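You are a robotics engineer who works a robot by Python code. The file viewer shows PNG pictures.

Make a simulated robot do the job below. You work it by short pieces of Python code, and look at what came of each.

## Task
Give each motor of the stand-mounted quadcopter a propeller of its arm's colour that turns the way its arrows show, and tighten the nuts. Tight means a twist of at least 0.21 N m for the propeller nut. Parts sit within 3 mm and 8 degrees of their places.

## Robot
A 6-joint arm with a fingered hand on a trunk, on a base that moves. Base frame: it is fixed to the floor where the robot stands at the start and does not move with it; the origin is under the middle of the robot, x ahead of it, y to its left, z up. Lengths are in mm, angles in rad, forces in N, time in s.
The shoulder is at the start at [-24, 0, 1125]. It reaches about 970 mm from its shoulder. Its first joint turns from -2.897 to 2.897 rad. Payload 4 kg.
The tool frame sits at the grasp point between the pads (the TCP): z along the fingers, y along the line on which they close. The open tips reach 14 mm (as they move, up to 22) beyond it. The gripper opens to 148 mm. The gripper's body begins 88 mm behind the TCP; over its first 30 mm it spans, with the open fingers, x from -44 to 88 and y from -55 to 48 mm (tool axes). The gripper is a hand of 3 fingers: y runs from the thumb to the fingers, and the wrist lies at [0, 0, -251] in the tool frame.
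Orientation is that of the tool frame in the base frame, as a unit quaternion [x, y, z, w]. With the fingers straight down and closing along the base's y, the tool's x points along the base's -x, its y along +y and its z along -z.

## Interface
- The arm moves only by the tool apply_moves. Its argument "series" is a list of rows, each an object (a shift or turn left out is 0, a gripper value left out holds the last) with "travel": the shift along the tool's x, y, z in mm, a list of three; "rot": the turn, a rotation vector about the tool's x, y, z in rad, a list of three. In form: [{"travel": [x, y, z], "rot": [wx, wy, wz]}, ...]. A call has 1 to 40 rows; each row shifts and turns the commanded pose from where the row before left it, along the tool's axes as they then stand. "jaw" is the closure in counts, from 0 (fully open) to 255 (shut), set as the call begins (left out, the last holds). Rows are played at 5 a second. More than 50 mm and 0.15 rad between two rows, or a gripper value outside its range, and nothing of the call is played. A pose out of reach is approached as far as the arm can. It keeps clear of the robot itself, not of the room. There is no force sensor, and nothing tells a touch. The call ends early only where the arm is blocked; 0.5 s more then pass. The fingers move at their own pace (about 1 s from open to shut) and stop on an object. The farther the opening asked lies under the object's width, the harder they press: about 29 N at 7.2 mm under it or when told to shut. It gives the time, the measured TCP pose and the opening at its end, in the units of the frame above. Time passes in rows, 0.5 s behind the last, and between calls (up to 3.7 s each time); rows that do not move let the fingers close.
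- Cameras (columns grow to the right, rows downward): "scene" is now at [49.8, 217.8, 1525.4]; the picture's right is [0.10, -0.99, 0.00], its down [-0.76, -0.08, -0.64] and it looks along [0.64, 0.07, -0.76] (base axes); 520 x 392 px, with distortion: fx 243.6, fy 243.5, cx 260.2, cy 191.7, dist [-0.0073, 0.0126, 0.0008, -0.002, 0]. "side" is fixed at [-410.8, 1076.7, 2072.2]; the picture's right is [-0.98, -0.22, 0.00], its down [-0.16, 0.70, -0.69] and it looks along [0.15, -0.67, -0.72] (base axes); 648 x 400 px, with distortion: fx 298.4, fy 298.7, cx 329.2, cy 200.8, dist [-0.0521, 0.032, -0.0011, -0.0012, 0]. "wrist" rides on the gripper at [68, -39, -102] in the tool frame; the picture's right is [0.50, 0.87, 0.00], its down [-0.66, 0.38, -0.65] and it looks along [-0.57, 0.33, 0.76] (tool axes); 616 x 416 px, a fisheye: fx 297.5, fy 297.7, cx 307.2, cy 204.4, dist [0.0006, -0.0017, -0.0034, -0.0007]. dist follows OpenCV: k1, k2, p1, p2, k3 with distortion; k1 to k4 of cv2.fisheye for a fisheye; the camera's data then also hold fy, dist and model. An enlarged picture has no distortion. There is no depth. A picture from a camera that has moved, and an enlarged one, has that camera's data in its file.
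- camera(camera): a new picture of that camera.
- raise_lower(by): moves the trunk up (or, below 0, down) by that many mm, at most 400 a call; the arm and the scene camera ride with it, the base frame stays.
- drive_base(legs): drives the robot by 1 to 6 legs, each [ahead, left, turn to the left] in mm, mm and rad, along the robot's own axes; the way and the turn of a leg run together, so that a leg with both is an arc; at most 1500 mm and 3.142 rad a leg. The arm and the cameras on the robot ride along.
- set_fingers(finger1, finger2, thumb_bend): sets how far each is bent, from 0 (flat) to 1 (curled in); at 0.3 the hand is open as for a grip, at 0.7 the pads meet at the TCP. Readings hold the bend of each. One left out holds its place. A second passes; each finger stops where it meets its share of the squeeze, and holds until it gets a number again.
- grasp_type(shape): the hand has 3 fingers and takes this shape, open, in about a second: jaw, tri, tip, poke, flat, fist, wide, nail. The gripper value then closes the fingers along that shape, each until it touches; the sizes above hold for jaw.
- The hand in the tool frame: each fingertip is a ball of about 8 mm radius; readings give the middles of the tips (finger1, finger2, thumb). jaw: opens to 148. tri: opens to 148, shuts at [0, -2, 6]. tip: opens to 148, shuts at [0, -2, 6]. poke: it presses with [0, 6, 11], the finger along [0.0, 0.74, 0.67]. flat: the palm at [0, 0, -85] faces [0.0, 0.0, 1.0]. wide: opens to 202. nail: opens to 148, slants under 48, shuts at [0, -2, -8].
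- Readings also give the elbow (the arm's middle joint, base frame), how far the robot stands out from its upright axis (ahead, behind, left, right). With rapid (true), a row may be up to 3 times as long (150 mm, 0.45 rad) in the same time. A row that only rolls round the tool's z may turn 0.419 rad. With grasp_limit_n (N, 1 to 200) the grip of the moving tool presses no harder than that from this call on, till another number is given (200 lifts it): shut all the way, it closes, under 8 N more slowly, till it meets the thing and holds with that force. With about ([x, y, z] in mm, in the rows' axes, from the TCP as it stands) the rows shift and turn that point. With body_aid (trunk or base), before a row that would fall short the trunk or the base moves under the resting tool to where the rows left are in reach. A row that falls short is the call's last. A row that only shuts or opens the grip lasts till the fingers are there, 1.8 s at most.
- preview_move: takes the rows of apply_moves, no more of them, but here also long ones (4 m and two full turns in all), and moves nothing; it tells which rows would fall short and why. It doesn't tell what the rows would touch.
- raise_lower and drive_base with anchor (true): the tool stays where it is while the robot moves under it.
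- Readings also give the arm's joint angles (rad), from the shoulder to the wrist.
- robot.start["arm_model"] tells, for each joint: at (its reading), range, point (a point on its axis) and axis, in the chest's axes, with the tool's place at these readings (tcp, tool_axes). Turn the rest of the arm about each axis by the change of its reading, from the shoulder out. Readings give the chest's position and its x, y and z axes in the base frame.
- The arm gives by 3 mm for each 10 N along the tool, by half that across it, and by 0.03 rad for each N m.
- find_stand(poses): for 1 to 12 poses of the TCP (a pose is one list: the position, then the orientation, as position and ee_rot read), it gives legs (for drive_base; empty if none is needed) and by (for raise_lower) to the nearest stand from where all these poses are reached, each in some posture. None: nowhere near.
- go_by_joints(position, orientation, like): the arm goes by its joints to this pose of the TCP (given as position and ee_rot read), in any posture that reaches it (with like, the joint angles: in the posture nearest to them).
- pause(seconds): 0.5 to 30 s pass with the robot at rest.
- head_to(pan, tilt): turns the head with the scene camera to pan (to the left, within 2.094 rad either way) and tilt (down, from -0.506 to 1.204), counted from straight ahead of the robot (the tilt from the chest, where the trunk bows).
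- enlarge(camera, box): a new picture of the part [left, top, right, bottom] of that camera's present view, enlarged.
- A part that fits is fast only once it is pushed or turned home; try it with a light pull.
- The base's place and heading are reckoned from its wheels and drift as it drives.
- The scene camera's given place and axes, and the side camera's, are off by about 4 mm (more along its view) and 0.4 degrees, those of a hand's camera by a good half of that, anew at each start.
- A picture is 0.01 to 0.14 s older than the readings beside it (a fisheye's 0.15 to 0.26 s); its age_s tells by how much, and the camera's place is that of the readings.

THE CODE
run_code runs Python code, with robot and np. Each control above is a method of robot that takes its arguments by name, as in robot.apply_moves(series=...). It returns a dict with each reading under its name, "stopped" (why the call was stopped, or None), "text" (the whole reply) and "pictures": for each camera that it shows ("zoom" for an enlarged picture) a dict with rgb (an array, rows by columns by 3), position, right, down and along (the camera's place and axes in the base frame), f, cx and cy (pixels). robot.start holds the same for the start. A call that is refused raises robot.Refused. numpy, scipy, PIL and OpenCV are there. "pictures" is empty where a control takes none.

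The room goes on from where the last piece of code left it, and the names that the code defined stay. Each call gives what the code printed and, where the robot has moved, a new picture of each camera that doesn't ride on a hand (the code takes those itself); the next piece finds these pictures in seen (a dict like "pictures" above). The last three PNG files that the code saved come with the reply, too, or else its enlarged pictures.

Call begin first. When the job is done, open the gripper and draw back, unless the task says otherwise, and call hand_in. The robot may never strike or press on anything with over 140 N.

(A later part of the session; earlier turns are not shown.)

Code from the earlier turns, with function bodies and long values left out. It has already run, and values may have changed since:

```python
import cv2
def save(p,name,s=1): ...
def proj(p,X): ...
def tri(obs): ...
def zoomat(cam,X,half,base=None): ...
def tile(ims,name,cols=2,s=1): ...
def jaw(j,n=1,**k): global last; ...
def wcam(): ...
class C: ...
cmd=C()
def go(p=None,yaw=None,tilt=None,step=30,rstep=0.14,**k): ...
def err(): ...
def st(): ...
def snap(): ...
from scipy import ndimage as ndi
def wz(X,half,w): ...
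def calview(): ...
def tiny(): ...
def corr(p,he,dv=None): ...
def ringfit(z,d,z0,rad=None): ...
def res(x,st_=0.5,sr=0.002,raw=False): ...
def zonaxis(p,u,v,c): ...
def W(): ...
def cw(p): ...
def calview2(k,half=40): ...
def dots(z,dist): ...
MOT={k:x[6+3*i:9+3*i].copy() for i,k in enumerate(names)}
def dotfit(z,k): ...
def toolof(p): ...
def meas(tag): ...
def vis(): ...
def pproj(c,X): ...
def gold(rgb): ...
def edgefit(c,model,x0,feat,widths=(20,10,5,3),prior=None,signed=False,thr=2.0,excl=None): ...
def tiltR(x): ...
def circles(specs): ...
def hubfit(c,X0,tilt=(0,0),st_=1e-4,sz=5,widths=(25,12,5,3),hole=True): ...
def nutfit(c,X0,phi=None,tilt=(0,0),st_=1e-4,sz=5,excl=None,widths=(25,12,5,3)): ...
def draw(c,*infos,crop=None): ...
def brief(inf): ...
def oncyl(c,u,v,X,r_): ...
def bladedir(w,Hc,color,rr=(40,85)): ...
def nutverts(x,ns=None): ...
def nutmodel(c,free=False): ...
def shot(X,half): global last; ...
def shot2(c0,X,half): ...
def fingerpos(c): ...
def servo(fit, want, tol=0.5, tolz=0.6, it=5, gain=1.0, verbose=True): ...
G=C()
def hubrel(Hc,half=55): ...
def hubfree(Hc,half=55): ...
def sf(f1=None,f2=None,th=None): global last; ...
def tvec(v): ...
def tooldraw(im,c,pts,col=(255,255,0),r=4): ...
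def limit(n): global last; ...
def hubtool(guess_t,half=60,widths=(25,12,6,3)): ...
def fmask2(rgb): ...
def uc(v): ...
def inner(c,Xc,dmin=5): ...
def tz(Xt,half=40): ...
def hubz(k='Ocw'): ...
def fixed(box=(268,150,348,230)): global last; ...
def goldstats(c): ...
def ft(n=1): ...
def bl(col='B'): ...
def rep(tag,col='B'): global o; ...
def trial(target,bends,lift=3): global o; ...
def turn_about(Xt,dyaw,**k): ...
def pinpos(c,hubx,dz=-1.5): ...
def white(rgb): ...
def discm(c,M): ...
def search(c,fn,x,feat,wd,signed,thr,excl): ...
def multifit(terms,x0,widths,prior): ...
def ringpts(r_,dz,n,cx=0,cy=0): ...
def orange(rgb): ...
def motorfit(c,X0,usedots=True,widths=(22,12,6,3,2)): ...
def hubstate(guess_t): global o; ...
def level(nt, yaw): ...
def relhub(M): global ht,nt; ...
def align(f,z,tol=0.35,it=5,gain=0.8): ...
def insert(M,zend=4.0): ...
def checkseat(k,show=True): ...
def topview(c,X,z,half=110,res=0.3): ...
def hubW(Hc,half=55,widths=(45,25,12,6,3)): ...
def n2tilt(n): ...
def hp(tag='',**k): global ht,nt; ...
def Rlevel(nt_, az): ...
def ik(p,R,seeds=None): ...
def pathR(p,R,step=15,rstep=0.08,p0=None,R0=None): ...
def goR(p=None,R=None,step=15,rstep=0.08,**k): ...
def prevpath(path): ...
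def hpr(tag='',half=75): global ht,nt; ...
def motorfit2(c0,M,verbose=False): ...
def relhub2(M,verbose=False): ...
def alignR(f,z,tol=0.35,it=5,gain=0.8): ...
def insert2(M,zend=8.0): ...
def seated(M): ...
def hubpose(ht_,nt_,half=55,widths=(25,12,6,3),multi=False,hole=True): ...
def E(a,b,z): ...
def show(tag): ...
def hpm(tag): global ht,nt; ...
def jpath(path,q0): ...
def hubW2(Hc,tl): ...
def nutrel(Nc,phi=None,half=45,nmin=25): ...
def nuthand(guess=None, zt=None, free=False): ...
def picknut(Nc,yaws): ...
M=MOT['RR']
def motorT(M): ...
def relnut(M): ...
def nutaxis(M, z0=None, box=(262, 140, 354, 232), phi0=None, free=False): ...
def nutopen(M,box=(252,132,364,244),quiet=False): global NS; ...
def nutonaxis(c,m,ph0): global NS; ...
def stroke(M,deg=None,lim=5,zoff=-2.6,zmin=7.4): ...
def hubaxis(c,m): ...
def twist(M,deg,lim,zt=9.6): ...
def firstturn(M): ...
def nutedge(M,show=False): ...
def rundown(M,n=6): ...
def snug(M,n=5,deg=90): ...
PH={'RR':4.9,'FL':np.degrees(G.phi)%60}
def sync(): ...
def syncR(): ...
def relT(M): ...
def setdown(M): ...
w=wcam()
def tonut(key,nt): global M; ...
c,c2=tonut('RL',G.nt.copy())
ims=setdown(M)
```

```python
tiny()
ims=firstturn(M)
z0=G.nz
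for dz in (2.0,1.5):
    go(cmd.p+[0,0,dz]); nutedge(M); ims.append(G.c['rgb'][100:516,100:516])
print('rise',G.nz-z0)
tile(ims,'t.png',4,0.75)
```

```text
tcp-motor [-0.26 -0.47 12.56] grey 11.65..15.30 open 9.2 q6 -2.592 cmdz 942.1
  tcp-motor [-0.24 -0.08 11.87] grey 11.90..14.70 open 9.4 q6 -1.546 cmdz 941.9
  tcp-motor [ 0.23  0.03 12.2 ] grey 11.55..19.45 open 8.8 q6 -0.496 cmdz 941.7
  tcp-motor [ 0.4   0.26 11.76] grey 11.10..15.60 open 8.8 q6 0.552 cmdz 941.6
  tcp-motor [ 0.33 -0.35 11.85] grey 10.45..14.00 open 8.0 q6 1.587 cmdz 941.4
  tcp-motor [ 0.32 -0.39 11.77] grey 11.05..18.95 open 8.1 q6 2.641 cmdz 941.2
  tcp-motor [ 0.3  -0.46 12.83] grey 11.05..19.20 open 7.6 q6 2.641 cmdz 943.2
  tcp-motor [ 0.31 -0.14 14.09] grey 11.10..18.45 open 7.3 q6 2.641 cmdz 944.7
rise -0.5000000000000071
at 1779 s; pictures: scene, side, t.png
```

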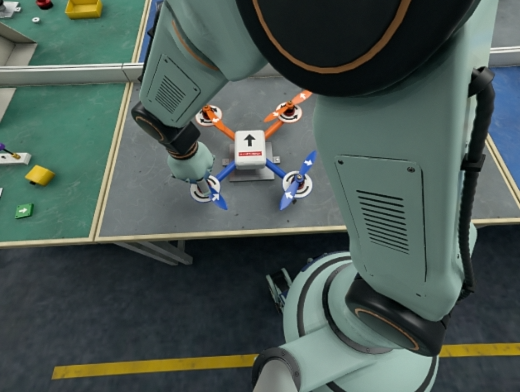

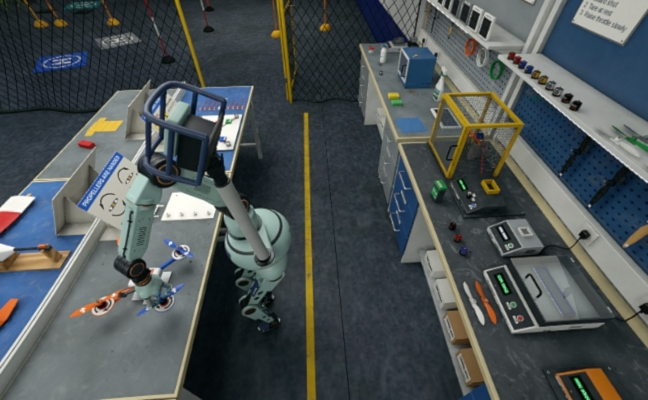

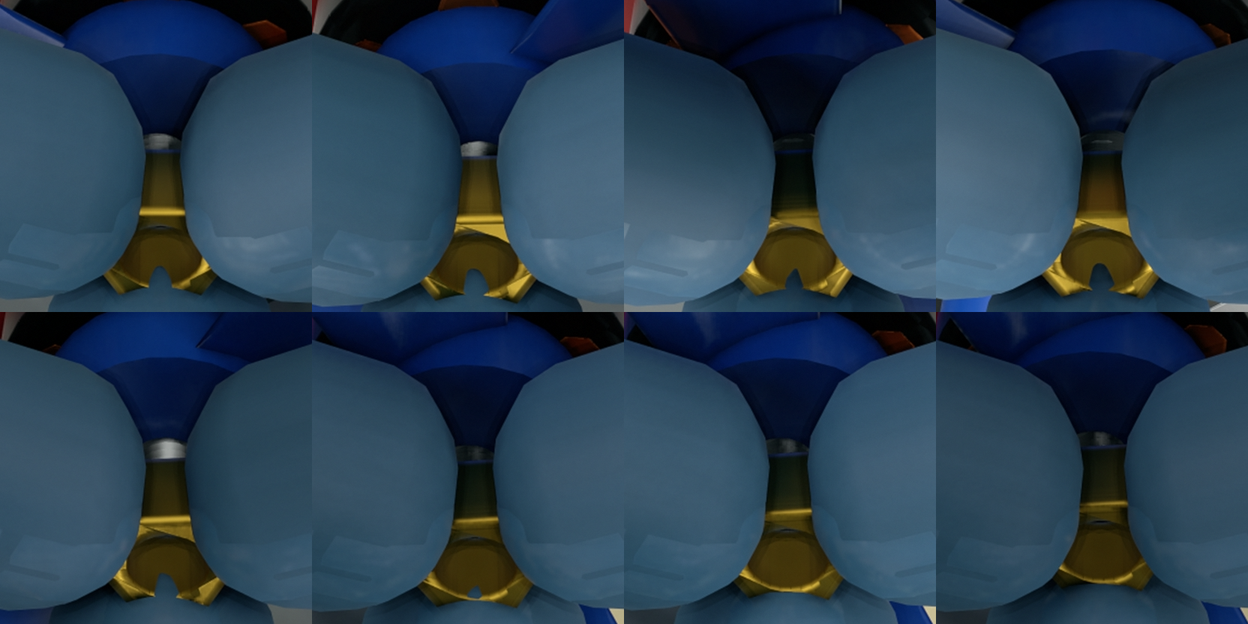

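```python
tiny()
go(cmd.p+[0,0,-2]); jaw(212); go(None,cmd.yaw+5*np.pi/3,rstep=0.14); G.nz=13.4; nutopen(M)
ims=rundown(M,6)
snug(M); ims.append(draw(G.c,G.inf)[130:500,130:500])
tile(ims,'t.png',3)
```

```text
open: tcp-motor [ 0.2  -0.57 13.18] nut bottom 13.52 dphi 3.0 phiW 14.3 65 q6 -2.597 cmdz 942.7
  open: tcp-motor [-0.31 -0.56 10.76] nut bottom 12.72 dphi 3.4 phiW 17.7 72 q6 -2.641 cmdz 939.6
     turned 300 drop 0.81 grip 7.5
  open: tcp-motor [0.14 0.42 9.6 ] nut bottom 11.90 dphi 4.1 phiW 21.8 63 q6 -2.704 cmdz 939.0
     turned 300 drop 0.82 grip 7.2
  open: tcp-motor [0.29 0.57 9.96] nut bottom 10.85 dphi 5.9 phiW 27.7 47 q6 -2.766 cmdz 939.4
     turned 300 drop 1.05 grip 6.0
  open: tcp-motor [ 0.49 -0.05 10.31] nut bottom 9.97 dphi 5.8 phiW 33.5 35 q6 -2.882 cmdz 939.4
     turned 300 drop 0.88 grip 7.3
  open: tcp-motor [-0.72  0.62 10.  ] nut bottom 9.61 dphi 2.8 phiW 35.1 68 q6 -1.913 cmdz 939.3
     turned 240.0 drop 0.74 grip 6.4
  open: tcp-motor [ 0.14 -0.79 10.18] nut bottom 9.46 dphi 2.6 phiW 37.7 63 q6 -1.965 cmdz 939.3
     twist 90 lim 5 grip 6.4 6.8 nut turned (mod 60) 57.4 drop 0.15
at 1901 s; pictures: scene, side, t.png
```

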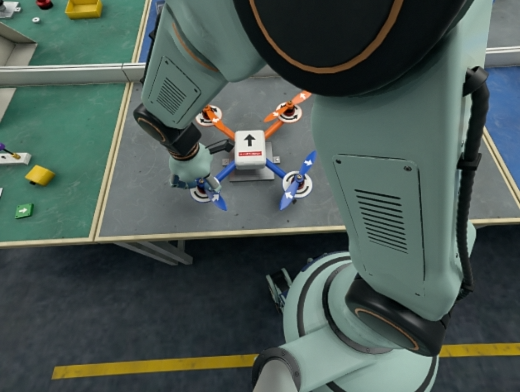

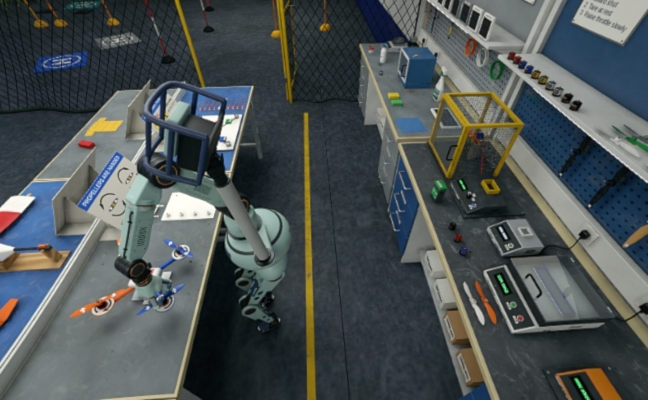

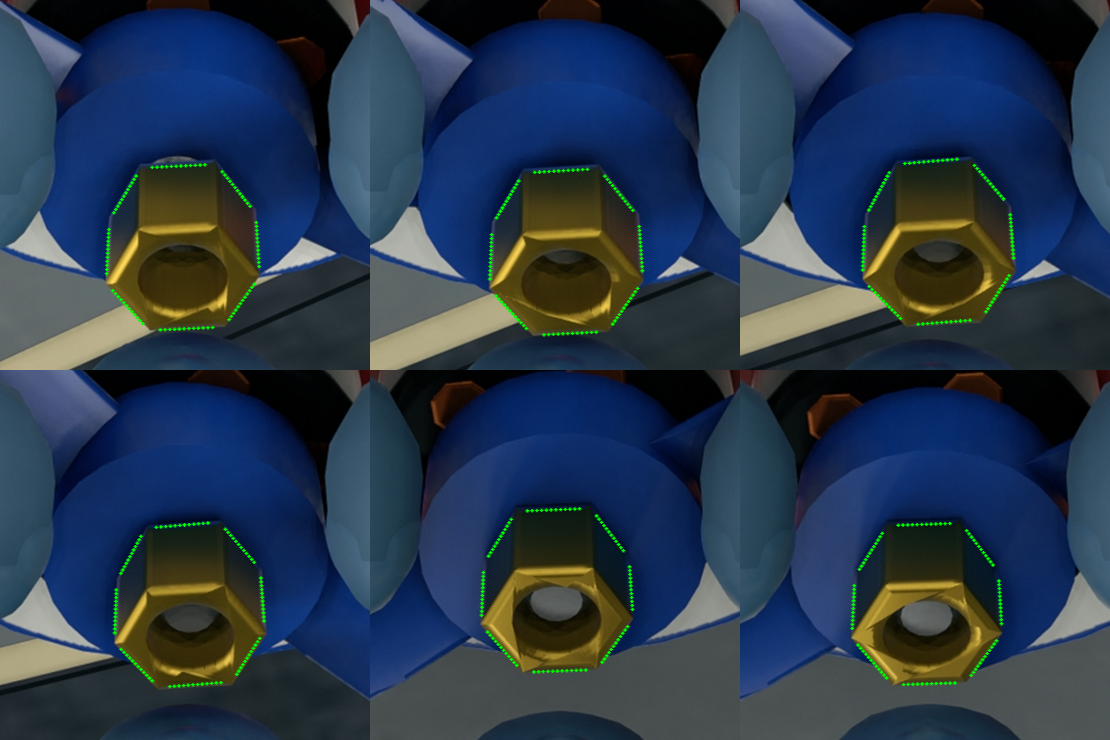

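```python
tiny()
G.nz=9.4; twist(M,40,5,zt=10.0); a=draw(G.c,G.inf)
PH['RL']=np.degrees(G.phi)%60; print(PH)
go(cmd.p+[0,0,70]); go([600,380,1010],0.5,step=40); go([740,200,1000],np.radians(-14),step=40); robot.pause(seconds=0.5); syncR()
go([755,195,900]); jaw(120); st()
robot.pause(seconds=0.5); w=wcam(); c=shot(np.array([795,205,835.]),150)
tile([a,w['rgb'],c['rgb'],topview(c,np.array([795,205,0]),836.5,77,0.25)],'t.png',2)
```

```text
open: tcp-motor [ 0.55  0.48 10.23] nut bottom 9.43 dphi -0.8 phiW 36.9 48 q6 -2.004 cmdz 939.3
     twist 40 lim 5 grip 8.2 8.6 nut turned (mod 60) 0.8 drop -0.03
{'RR': 4.9, 'FL': np.float64(19.006156760378232), 'FR': np.float64(55.374302712487165), 'RL': np.float64(36.94531247338482)}
sync [2.38 2.24 2.22] [-7.3   1.48 -1.3 ]
p [754.8 194.4 900.9] yaw -0.244 err [-0.2 -0.6  0.9] mrad [ 5.2 -6.7 -0.1] open 78.6 q6 -1.606 chest z 1128.9
at 1918 s; pictures: scene, side, t.png
```

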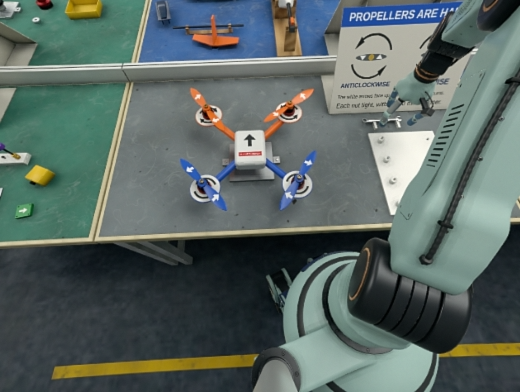

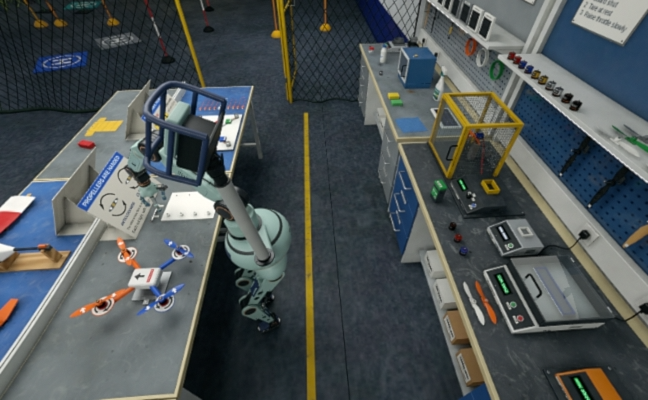

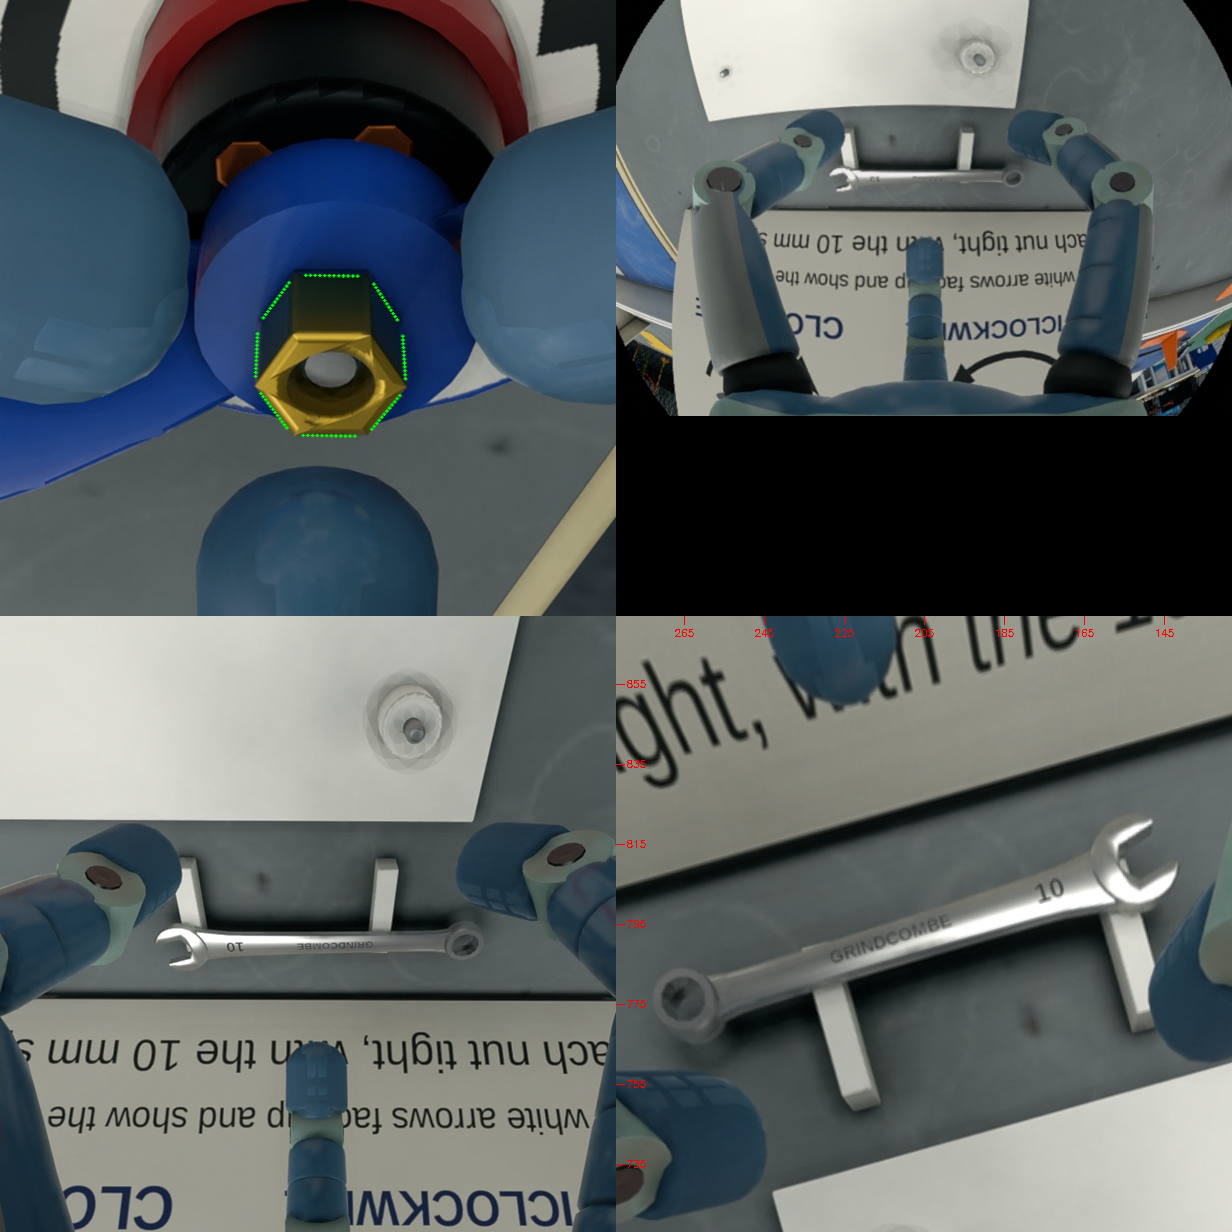

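```python
tiny()
go([735,195,930],np.radians(-73)); 
last=robot.grasp_type(shape='jaw'); ims=[]
for j in (170,200,220,236,255):
    jaw(j,grasp_limit_n=200); last=robot.pause(seconds=0.6); print(j,last['opening'],last['bend'],last['fingertips'])
    if j in (200,236): ims.append(wcam()['rgb']); ims.append(zoomat('scene',cmd.p+[0,0,25],40)['rgb'])
jaw(120)
tile(ims,'t.png',2)
```

```text
170 49.8 [0.57, 0.57, 0.56] [[28.0, 15.9, 5.7], [-27.8, 16.2, 6.3], [-0.1, -33.3, 6.2]]
200 32.1 [0.61, 0.62, 0.61] [[21.5, 12.1, 6.5], [-20.8, 12.1, 6.7], [0.4, -24.2, 6.8]]
220 20.6 [0.65, 0.65, 0.64] [[14.3, 8.9, 6.2], [-15.8, 9.2, 6.4], [-0.6, -17.9, 6.1]]
236 12.0 [0.67, 0.67, 0.67] [[10.7, 6.8, 6.5], [-12.0, 7.2, 5.1], [-0.1, -14.0, 6.2]]
255 0.0 [0.71, 0.71, 0.7] [[4.7, 3.8, 6.2], [-5.0, 3.6, 6.3], [0.1, -4.1, 6.6]]
at 1932 s; pictures: scene, side, t.png
```

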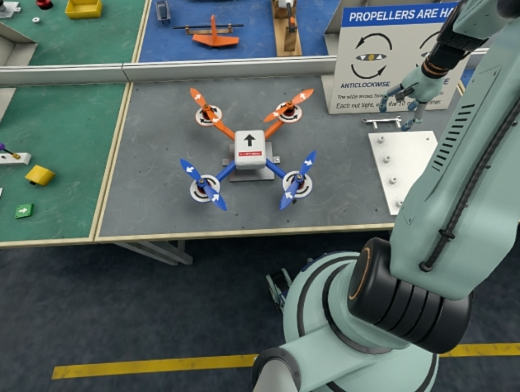

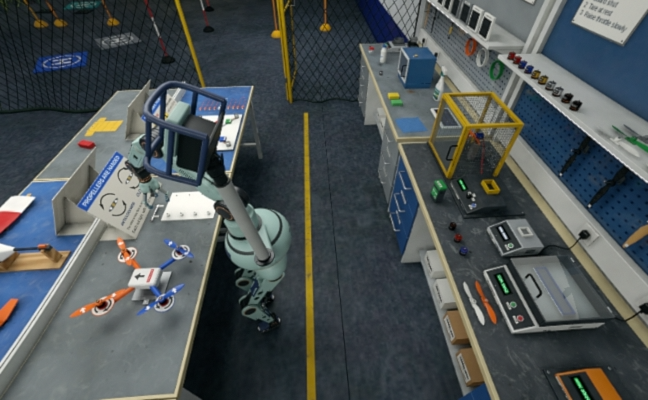

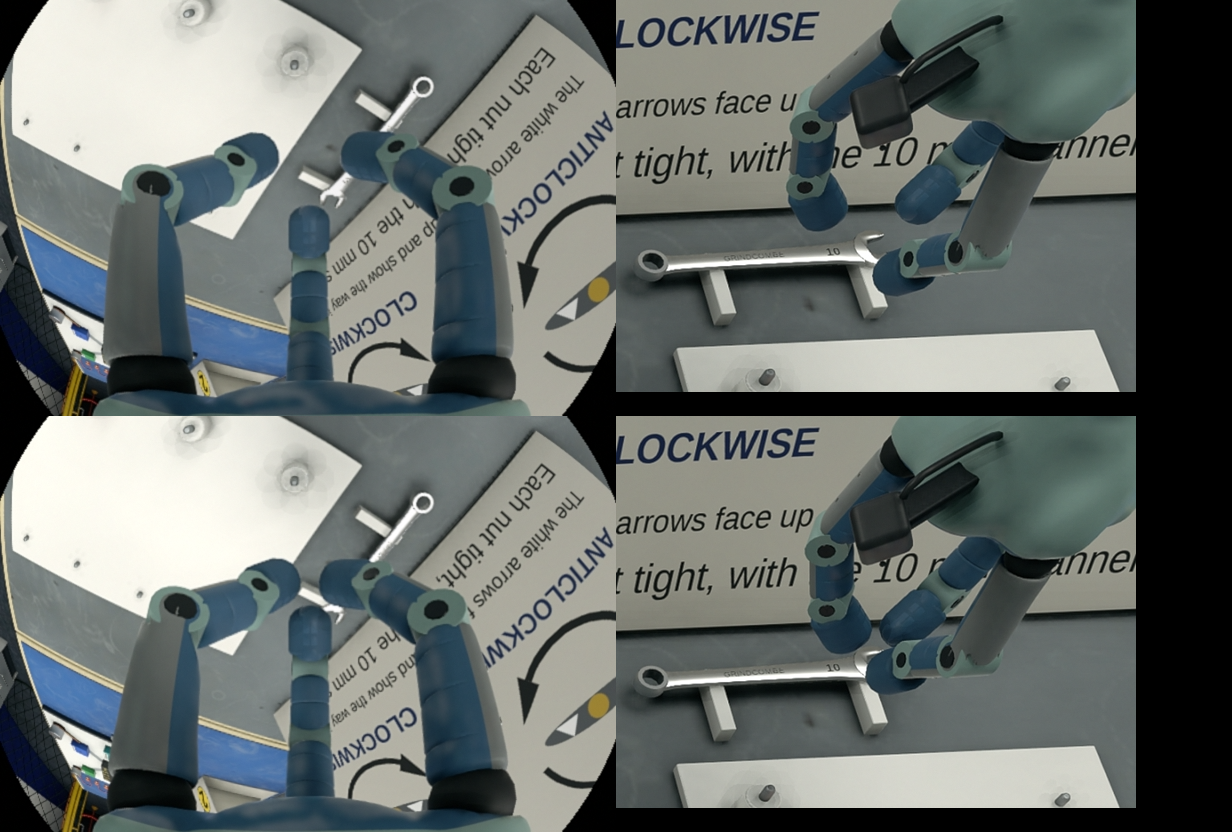

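```python
tiny()
jaw(170); go([780,190,900],np.radians(-72.5)); go([792,194,872],step=10); robot.pause(seconds=0.5); st()
c=shot(np.array([775.5,265.2,835.]),26); c2=shot2(c,np.array([795,200,835.]),170)
tile([c['rgb'],c2['rgb'],topview(c2,np.array([795,205,0]),836.5,77,0.25),zoomat('side',cmd.p+[0,0,80],60)['rgb']],'t.png',2)
```

```text
p [793.9 193.7 874. ] yaw -1.265 err [ 1.9 -0.3  2. ] mrad [ 4.4 -0.8  5.6] open 49.0 q6 -0.567 chest z 1128.9
at 1937 s; pictures: scene, side, t.png
```

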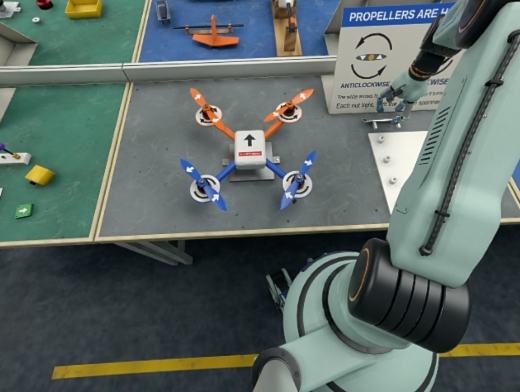

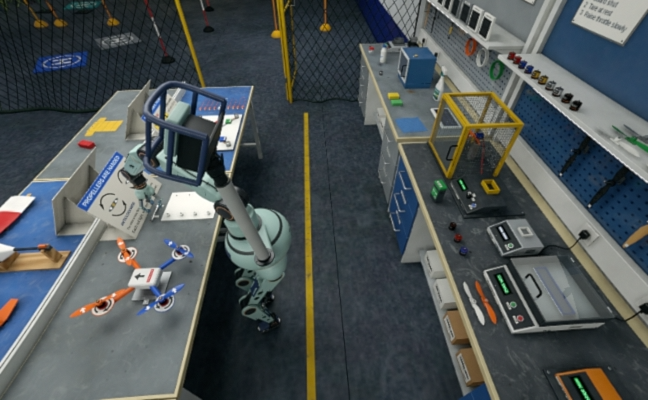

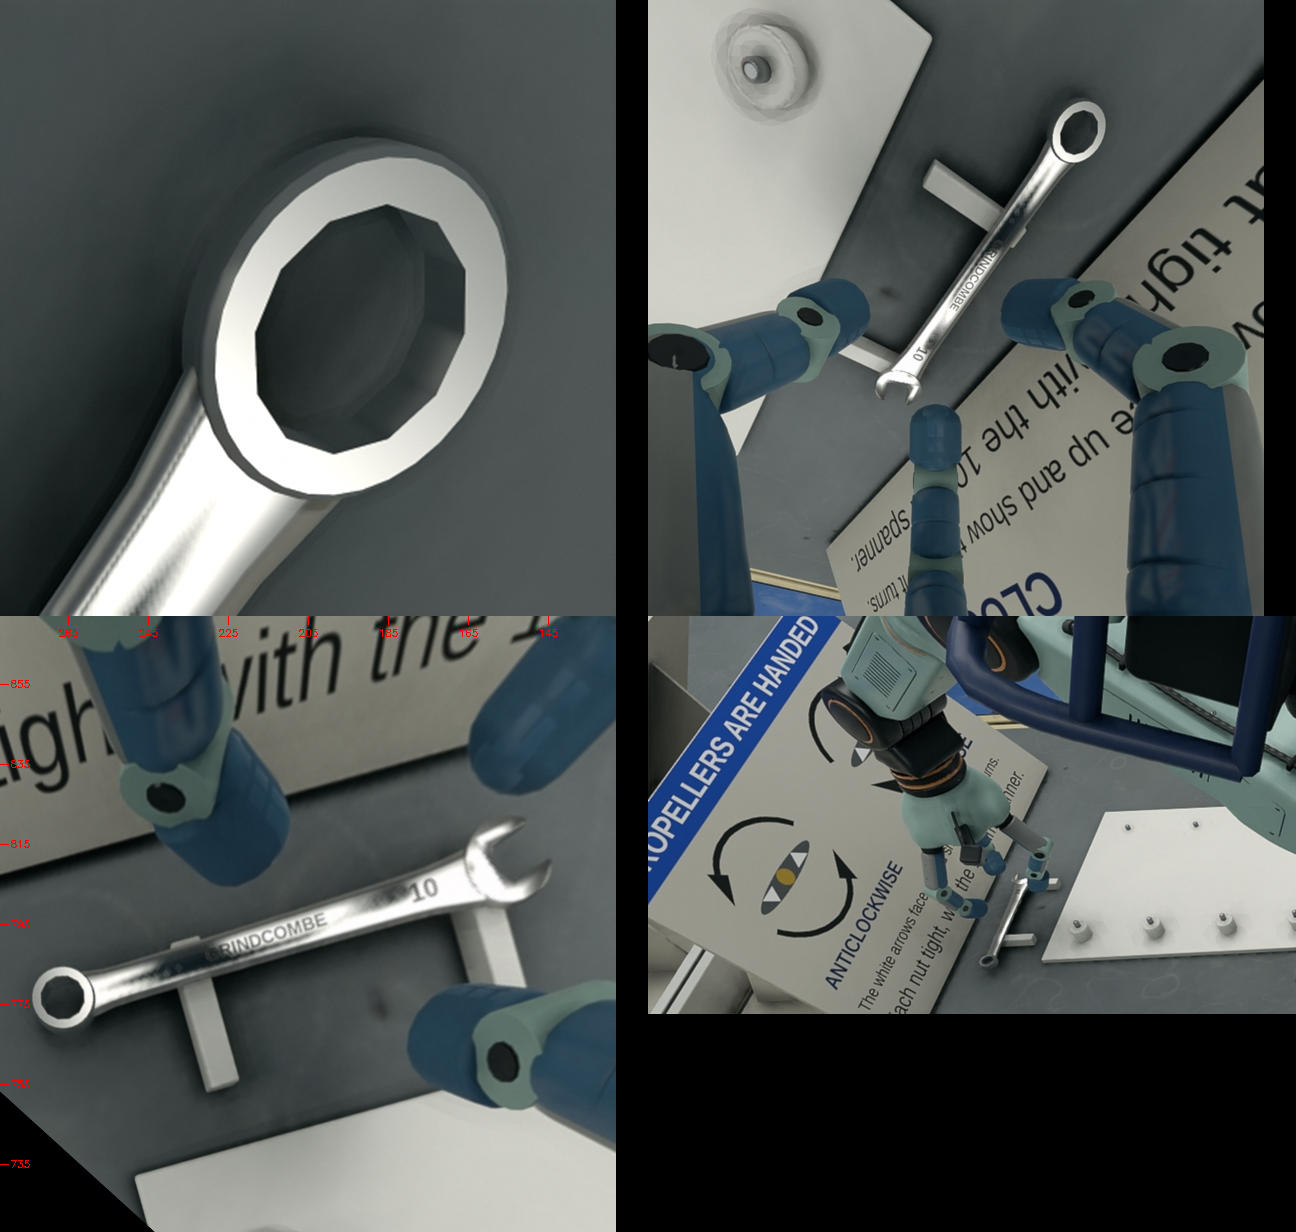

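```python
tiny()
SV=[]
def sview():
    c=shot(np.array([775.5,265.2,835.]),26); SV.append(dict(ring=c,all=shot2(c,np.array([795,200,835.]),170),open=shot2(c,np.array([810,153,835.]),40),bar=shot2(c,np.array([772,228,830.]),60)))
sview()
go([765,150,872]); sview()
go([745,215,872],np.radians(-40)); sview()
go([775,190,872],np.radians(5)); sview()
tile([s[k]['rgb'] for k in ('ring','open','bar') for s in SV],'t.png',4,0.6)
```

```text
at 1942 s; pictures: scene, side, t.png
```

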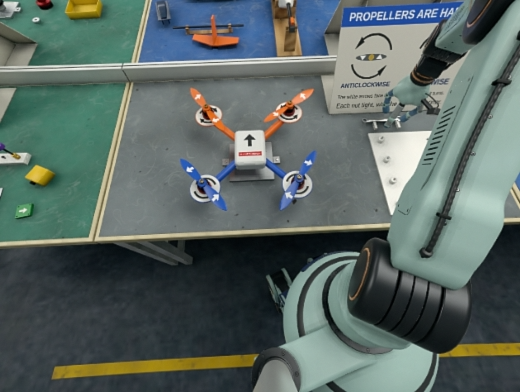

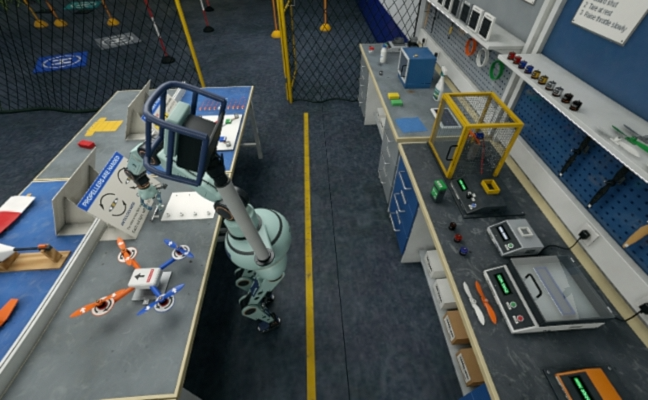

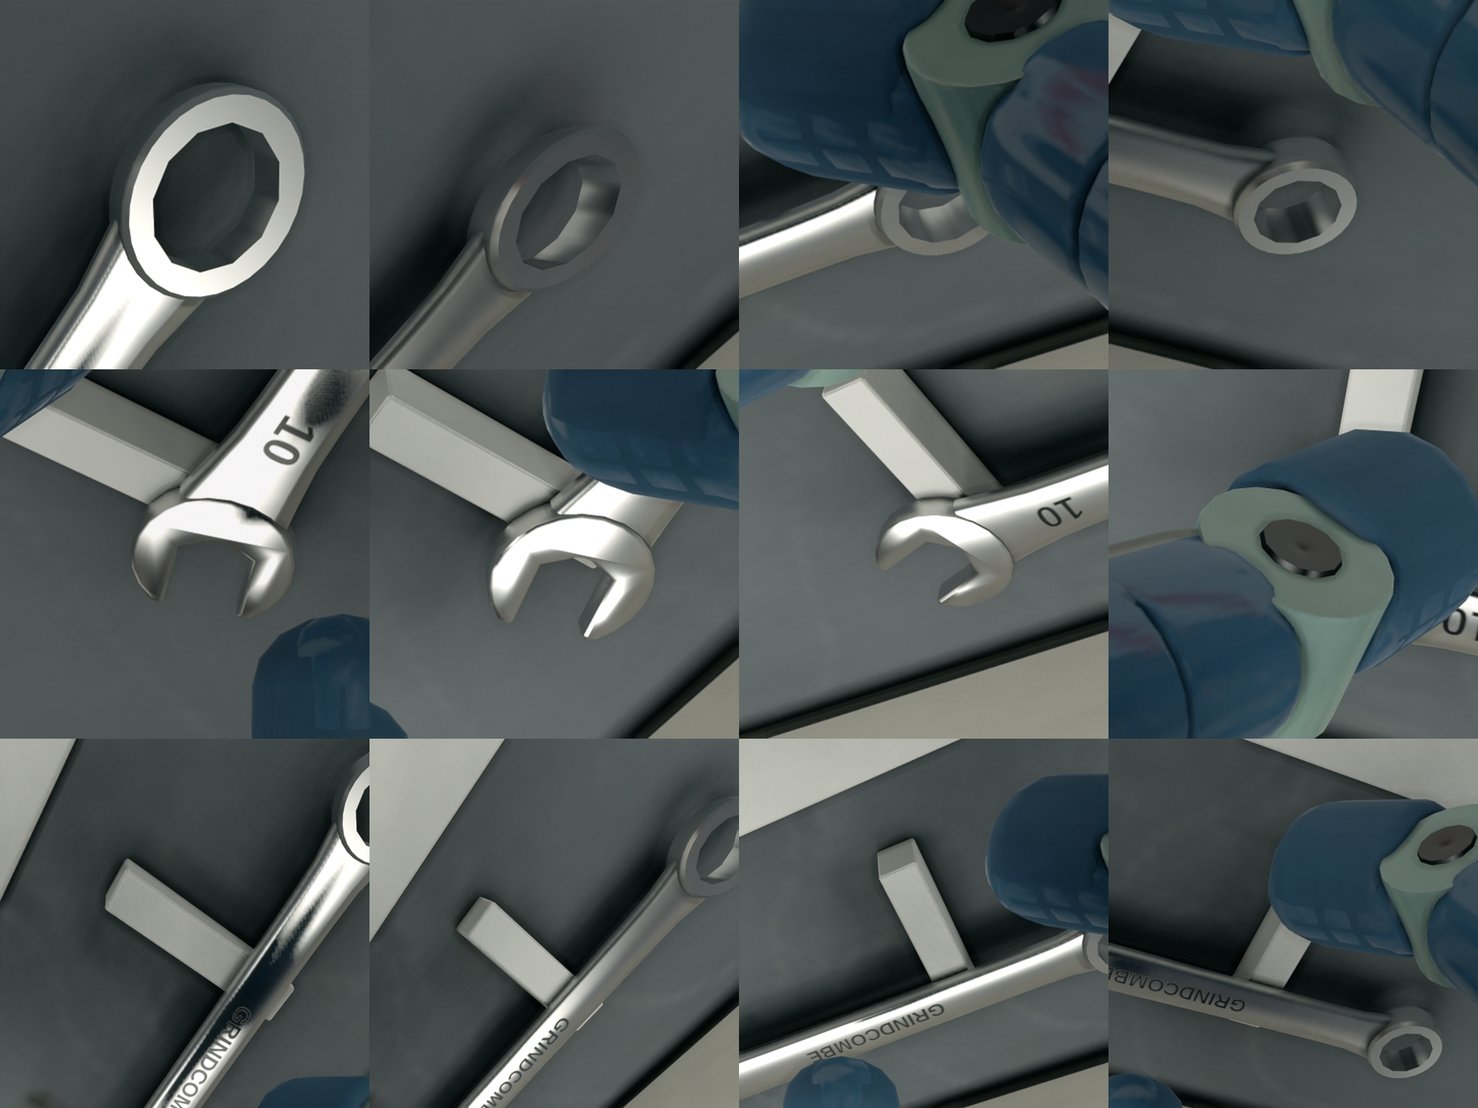

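```python
tiny()
def P_(col,row,u,v): return (SV[col][('ring','open','bar')[row]],(u-col*369.6)/0.6,(v-row*369.6)/0.6)
print('zero',tri([P_(0,1,282,453),P_(2,1,1053,518)]))
print('ring',tri([P_(0,0,216.5,197),P_(3,0,1296.5,211)]))
print('bar corner',tri([P_(0,2,105,907),P_(1,2,457,929),P_(2,2,879,877)]))
print('bar foot',tri([P_(0,2,128,859),P_(1,2,484,898),P_(2,2,913,839)]))
print('tipA',tri([P_(0,1,158,601),P_(1,1,506,623)]))
print('tipB',tri([P_(0,1,241,616),P_(1,1,587,638),P_(2,1,941,602)]))
ims=[topview(SV[i]['open'],np.array([810,155,0]),836.5,20,0.08) for i in range(3)]+[topview(SV[i]['ring'],np.array([775.5,265,0]),837.5,12,0.048) for i in (0,3)]
tile(ims,'t.png',3)
```

```text
zero (array([805.04, 173.84, 835.68]), array([0.18, 0.18]))
ring (array([777.43, 266.59, 836.2 ]), array([0.63, 0.63]))
bar corner (array([757.18, 220.49, 828.35]), array([0.76, 1.62, 1.2 ]))
bar foot (array([756.1 , 228.34, 820.7 ]), array([0.73, 0.8 , 0.29]))
tipA (array([813.94, 141.49, 833.68]), array([1., 1.]))
tipB (array([823.6 , 148.48, 833.99]), array([0.89, 1.  , 0.17]))
at 1942 s; pictures: t.png
```

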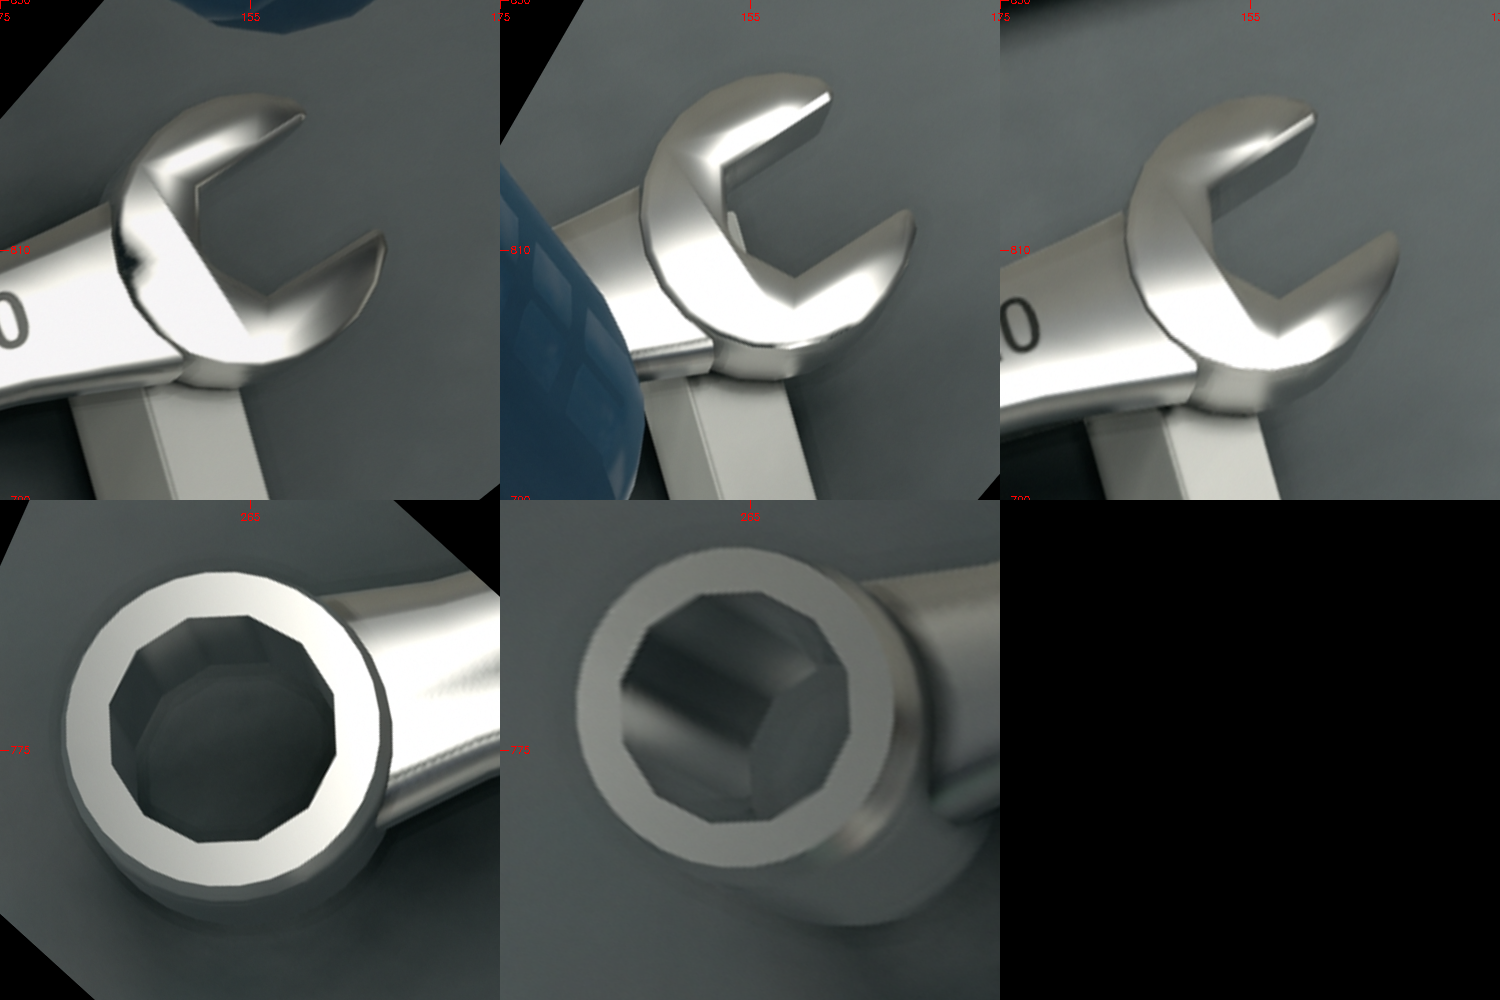

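```python
tiny()
def toolview(c,X,z,half,res,marks=()):
    # picture of the tool plane z, seen from above: right = tool +x, up = tool -y
    p,R=c['tool']; gx=np.arange(-half[0],half[0],res); gy=np.arange(-half[1],half[1],res); A,B_=np.meshgrid(gx,gy)
    Pw=p+R.apply(np.c_[X[0]+A.ravel(),X[1]+B_.ravel(),np.full(A.size,z)])
    uv=proj(c,Pw).astype(np.float32).reshape(len(gy),len(gx),2); im=cv2.remap(c['rgb'],uv[...,0],uv[...,1],cv2.INTER_LINEAR)
    stp=10 if half[0]>25 else 5
    for k in np.arange(np.ceil((X[0]-half[0])/stp)*stp,X[0]+half[0],stp):
        i=int(round((k-X[0]+half[0])/res)); cv2.line(im,(i,0),(i,8),(255,0,0)); cv2.putText(im,'%d'%k,(i-10,20),0,0.33,(255,0,0))
    for k in np.arange(np.ceil((X[1]-half[1])/stp)*stp,X[1]+half[1],stp):
        i=int(round((k-X[1]+half[1])/res)); cv2.line(im,(0,i),(8,i),(255,0,0)); cv2.putText(im,'%d'%k,(10,i+3),0,0.33,(255,0,0))
    for m in marks:
        cv2.circle(im,(int((m[0]-X[0]+half[0])/res),int((m[1]-X[1]+half[1])/res)),int(m[2]/res),(0,255,0),1,cv2.LINE_AA)
    return im
def spview(z):
    c=shot(cmd.p+cmd.R.apply([8,0,z]),165); return c,toolview(c,(8,0),z,(80,35),0.13,[(t[0],t[1],8) for t in ft()])
YS=np.radians(-73); ey=np.array([np.cos(YS+np.pi/2),np.sin(YS+np.pi/2),0]); SG=np.array([797.2,199.3,0])
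go([780,190,875],YS); jaw(190); go(SG+5*ey+[0,0,865],step=8); robot.pause(seconds=0.5); sync(); go(SG+5*ey+[0,0,853],step=6); st(); print(ft())
c,im=spview(cmd.p[2]-834.5)
save(im,'t.png')
```

```text
sync [ 0.59 -0.63  2.31]
p [803.3 201.3 851.8] yaw -1.274 err [ 1.32  0.54 -1.2 ] mrad [ 8.8 -1.5  7.1] open 38.0 q6 -0.55 chest z 1128.9
[[ 22.3  13.8   5.7]
 [-22.6  12.7   6.5]
 [  0.3 -27.6   5.8]]
at 1949 s; pictures: scene, side, t.png
```

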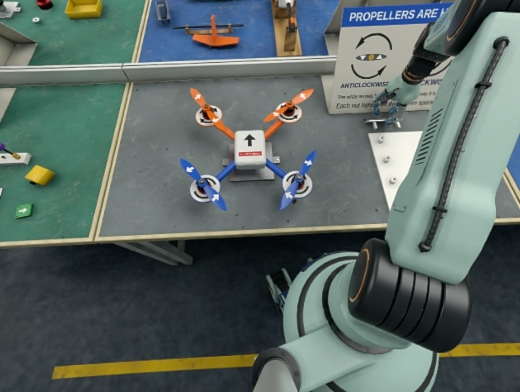

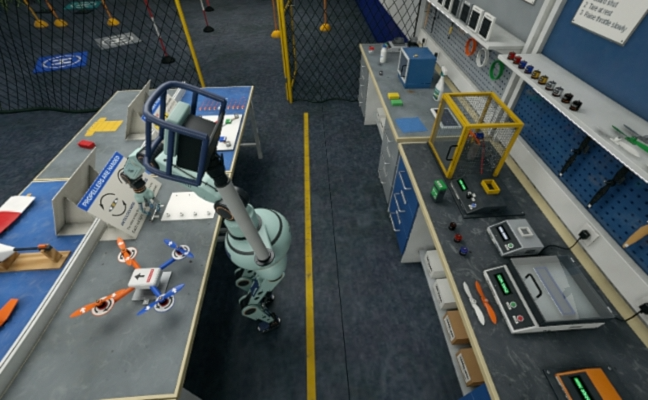

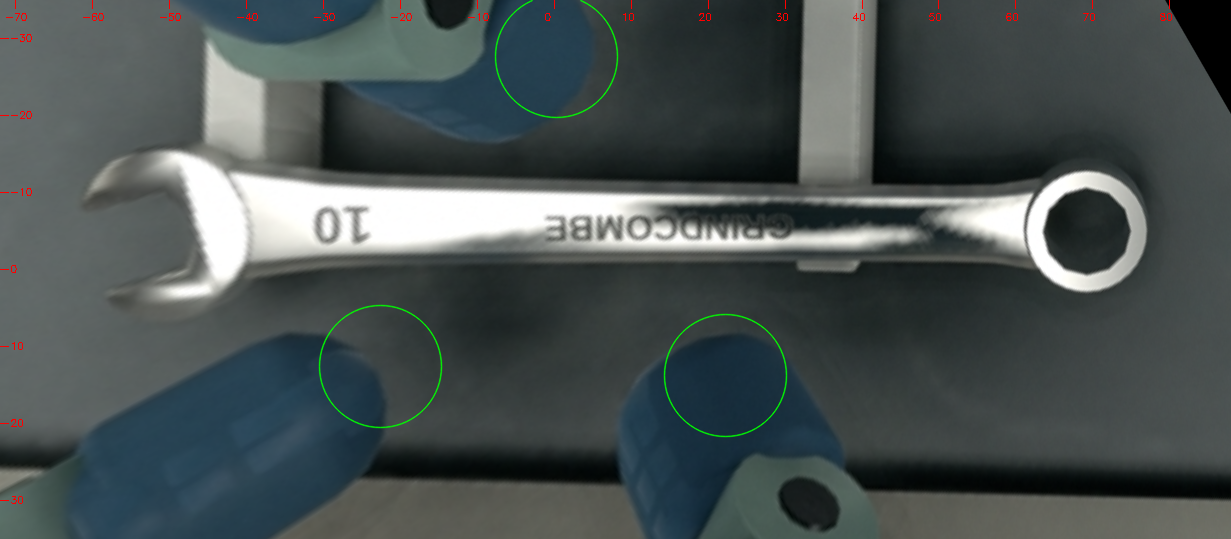

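```python
tiny()
def ringT(c,X0):
    # ring top face in the tool frame at fixed tool z
    p,R=c['tool']; th=np.linspace(0,2*np.pi,72,endpoint=False); E=np.c_[np.cos(th),np.sin(th),0*th]; T=np.c_[-np.sin(th),np.cos(th),0*th]
    def mod(x0):
        return lambda x:(p+R.apply(np.vstack([np.r_[x[:2],X0[2]]+x[2]*E,np.r_[x[:2],X0[2]]+x[3]*E])),R.apply(np.vstack([T,T])))
    x0=np.r_[X0[:2],7.65,5.6]
    return edgefit(c,mod,x0,c['rgb'].astype(float),(30,15,6,4),prior=(x0,np.array([5,5,.1,.1])),thr=3)
def zeroT(c,X0,tmpl=None):
    im=toolview(c,X0[:2],X0[2],(9,7),0.05).astype(np.float32).mean(2); im=im-ndi.gaussian_filter(im,12)
    if tmpl is None: return im[70:210,90:270].copy()
    r=cv2.matchTemplate(im,tmpl,cv2.TM_CCOEFF_NORMED); v,u=np.unravel_index(r.argmax(),r.shape); return np.array([X0[0]+(u-90)*0.05,X0[1]+(v-70)*0.05]),r.max()
robot.pause(seconds=0.5); syncR(); go(SG+5*ey+[-0.6,1.9,848],step=3)
S=dict(r=np.array([67.3,-4.9]),z=np.array([-29.5,-5.6]))
def sptrack(zt,first=False):
    c=shot(cmd.p+cmd.R.apply(np.r_[S['r'],zt]),30); p,R=c['tool']; c2=shot2(c,p+R.apply(np.r_[S['z'],zt]),36)
    x,inf=ringT(c,np.r_[S['r'],zt-1.0]); 
    if first: S['t']=zeroT(c2,np.r_[S['z'],zt])
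    z0,q=zeroT(c2,np.r_[S['z'],zt],S['t']); L=np.linalg.norm(x[:2]-z0)
    if first: S['L']=L
    zz=(zt+102)*S['L']/L-102; S['r'],S['z']=x[:2],z0; S['c']=(c,inf,c2)
    print('ring',x,inf['n'],'ten',z0,'%.2f'%q,'top z(tool) %.2f'%zz,'read z %.1f cmd %.1f'%(p[2],cmd.p[2])); return zz
zz=sptrack(848-835.0,True); ims=[draw(*S['c'][:2]),S['c'][2]['rgb']]
for i in range(4):
    go(cmd.p+[0,0,-2]); zz=sptrack(zz-2)
ims+=[draw(*S['c'][:2]),S['c'][2]['rgb']]; print(ft())
tile(ims,'t.png',4,0.6)
```

```text
sync [ 1.21  0.02 -0.75] [ 8.39 -3.51  6.06]
ring [67.12 -4.45  7.61  5.49] 117 ten [-29.5  -5.6] 1.00 top z(tool) 13.00 read z 849.2 cmd 848.0
ring [66.16 -4.59  7.59  5.48] 116 ten [-30.05  -5.75] 1.00 top z(tool) 11.48 read z 847.2 cmd 846.0
ring [67.19 -4.44  7.6   5.49] 116 ten [-29.4  -5.6] 1.00 top z(tool) 9.53 read z 845.4 cmd 844.0
ring [66.17 -4.46  7.62  5.5 ] 116 ten [-30.45  -5.65] 1.00 top z(tool) 7.53 read z 843.5 cmd 842.0
ring [66.66 -3.7   7.66  5.53] 118 ten [-30.45  -4.9 ] 0.99 top z(tool) 5.00 read z 840.1 cmd 840.0
[[ 22.3  13.8   5.7]
 [-22.6  12.7   6.5]
 [  0.3 -27.6   5.8]]
at 1955 s; pictures: scene, side, t.png
```

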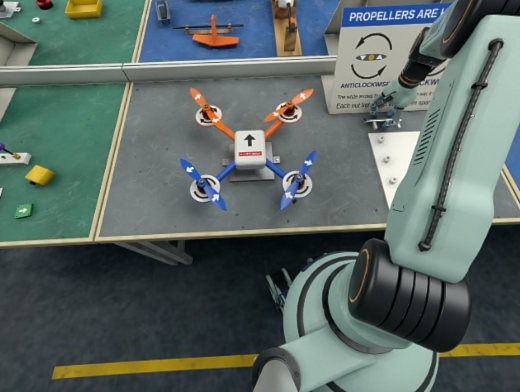

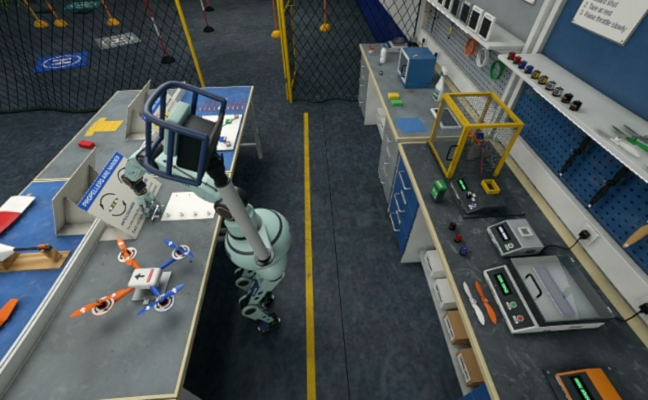

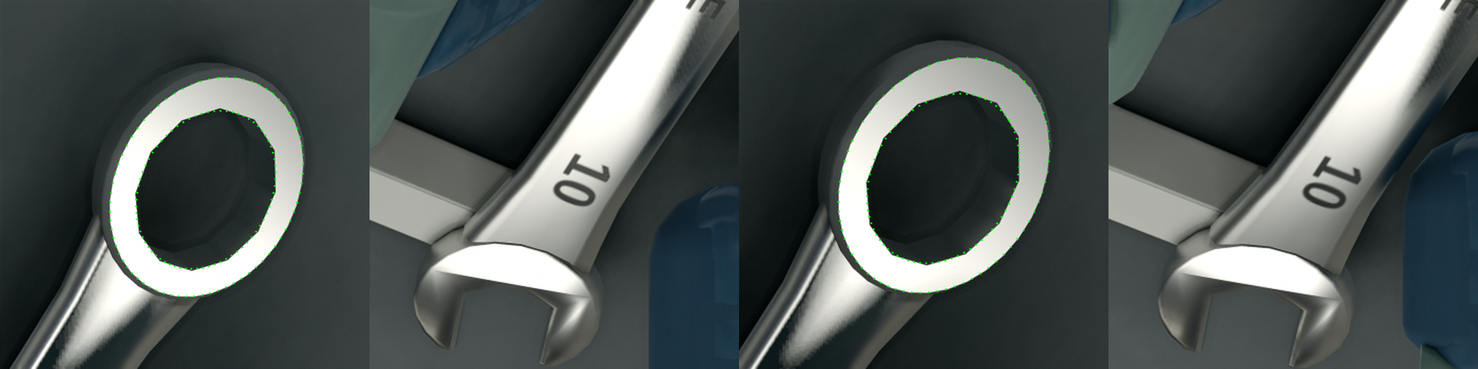

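```python
tiny()
zs=[zz]
for i in range(6):
    go(cmd.p+[0,0,-1.2]); zz=sptrack(zz-1); zs.append(zz)
    if len(zs)>2 and zs[-3]-zs[-1]<1.2: break
print(ft(),zs)
c,im=spview(zz); save(im,'t.png')
```

```text
ring [66.7  -3.93  7.61  5.5 ] 112 ten [-29.85  -5.1 ] 0.99 top z(tool) 4.07 read z 838.1 cmd 838.8
ring [66.69 -3.9   7.62  5.5 ] 113 ten [-29.9  -5.1] 0.99 top z(tool) 3.11 read z 837.7 cmd 837.6
ring [66.69 -3.93  7.62  5.5 ] 119 ten [-29.9  -5.1] 0.99 top z(tool) 2.14 read z 837.0 cmd 836.4
ring [65.7  -3.66  7.69  5.55] 116 ten [-31.85  -4.85] 0.99 top z(tool) 0.16 read z 835.2 cmd 835.2
ring [65.72 -4.24  7.56  5.46] 112 ten [-30.35  -5.4 ] 0.98 top z(tool) -0.26 read z 834.7 cmd 834.0
ring [65.99 -4.7   7.52  5.43] 107 ten [-29.5   -5.85] 0.98 top z(tool) -0.07 read z 835.3 cmd 832.8
[[ 23.6  13.3   6. ]
 [-22.6  12.7   6.5]
 [  0.3 -27.6   5.8]] [np.float64(4.997279377901407), np.float64(4.073767571510274), np.float64(3.105540012902253), np.float64(2.1412653235497316), np.float64(0.16098511376578983), np.float64(-0.2583580428700287), np.float64(-0.0665636294177574)]
at 1962 s; pictures: scene, side, t.png
```

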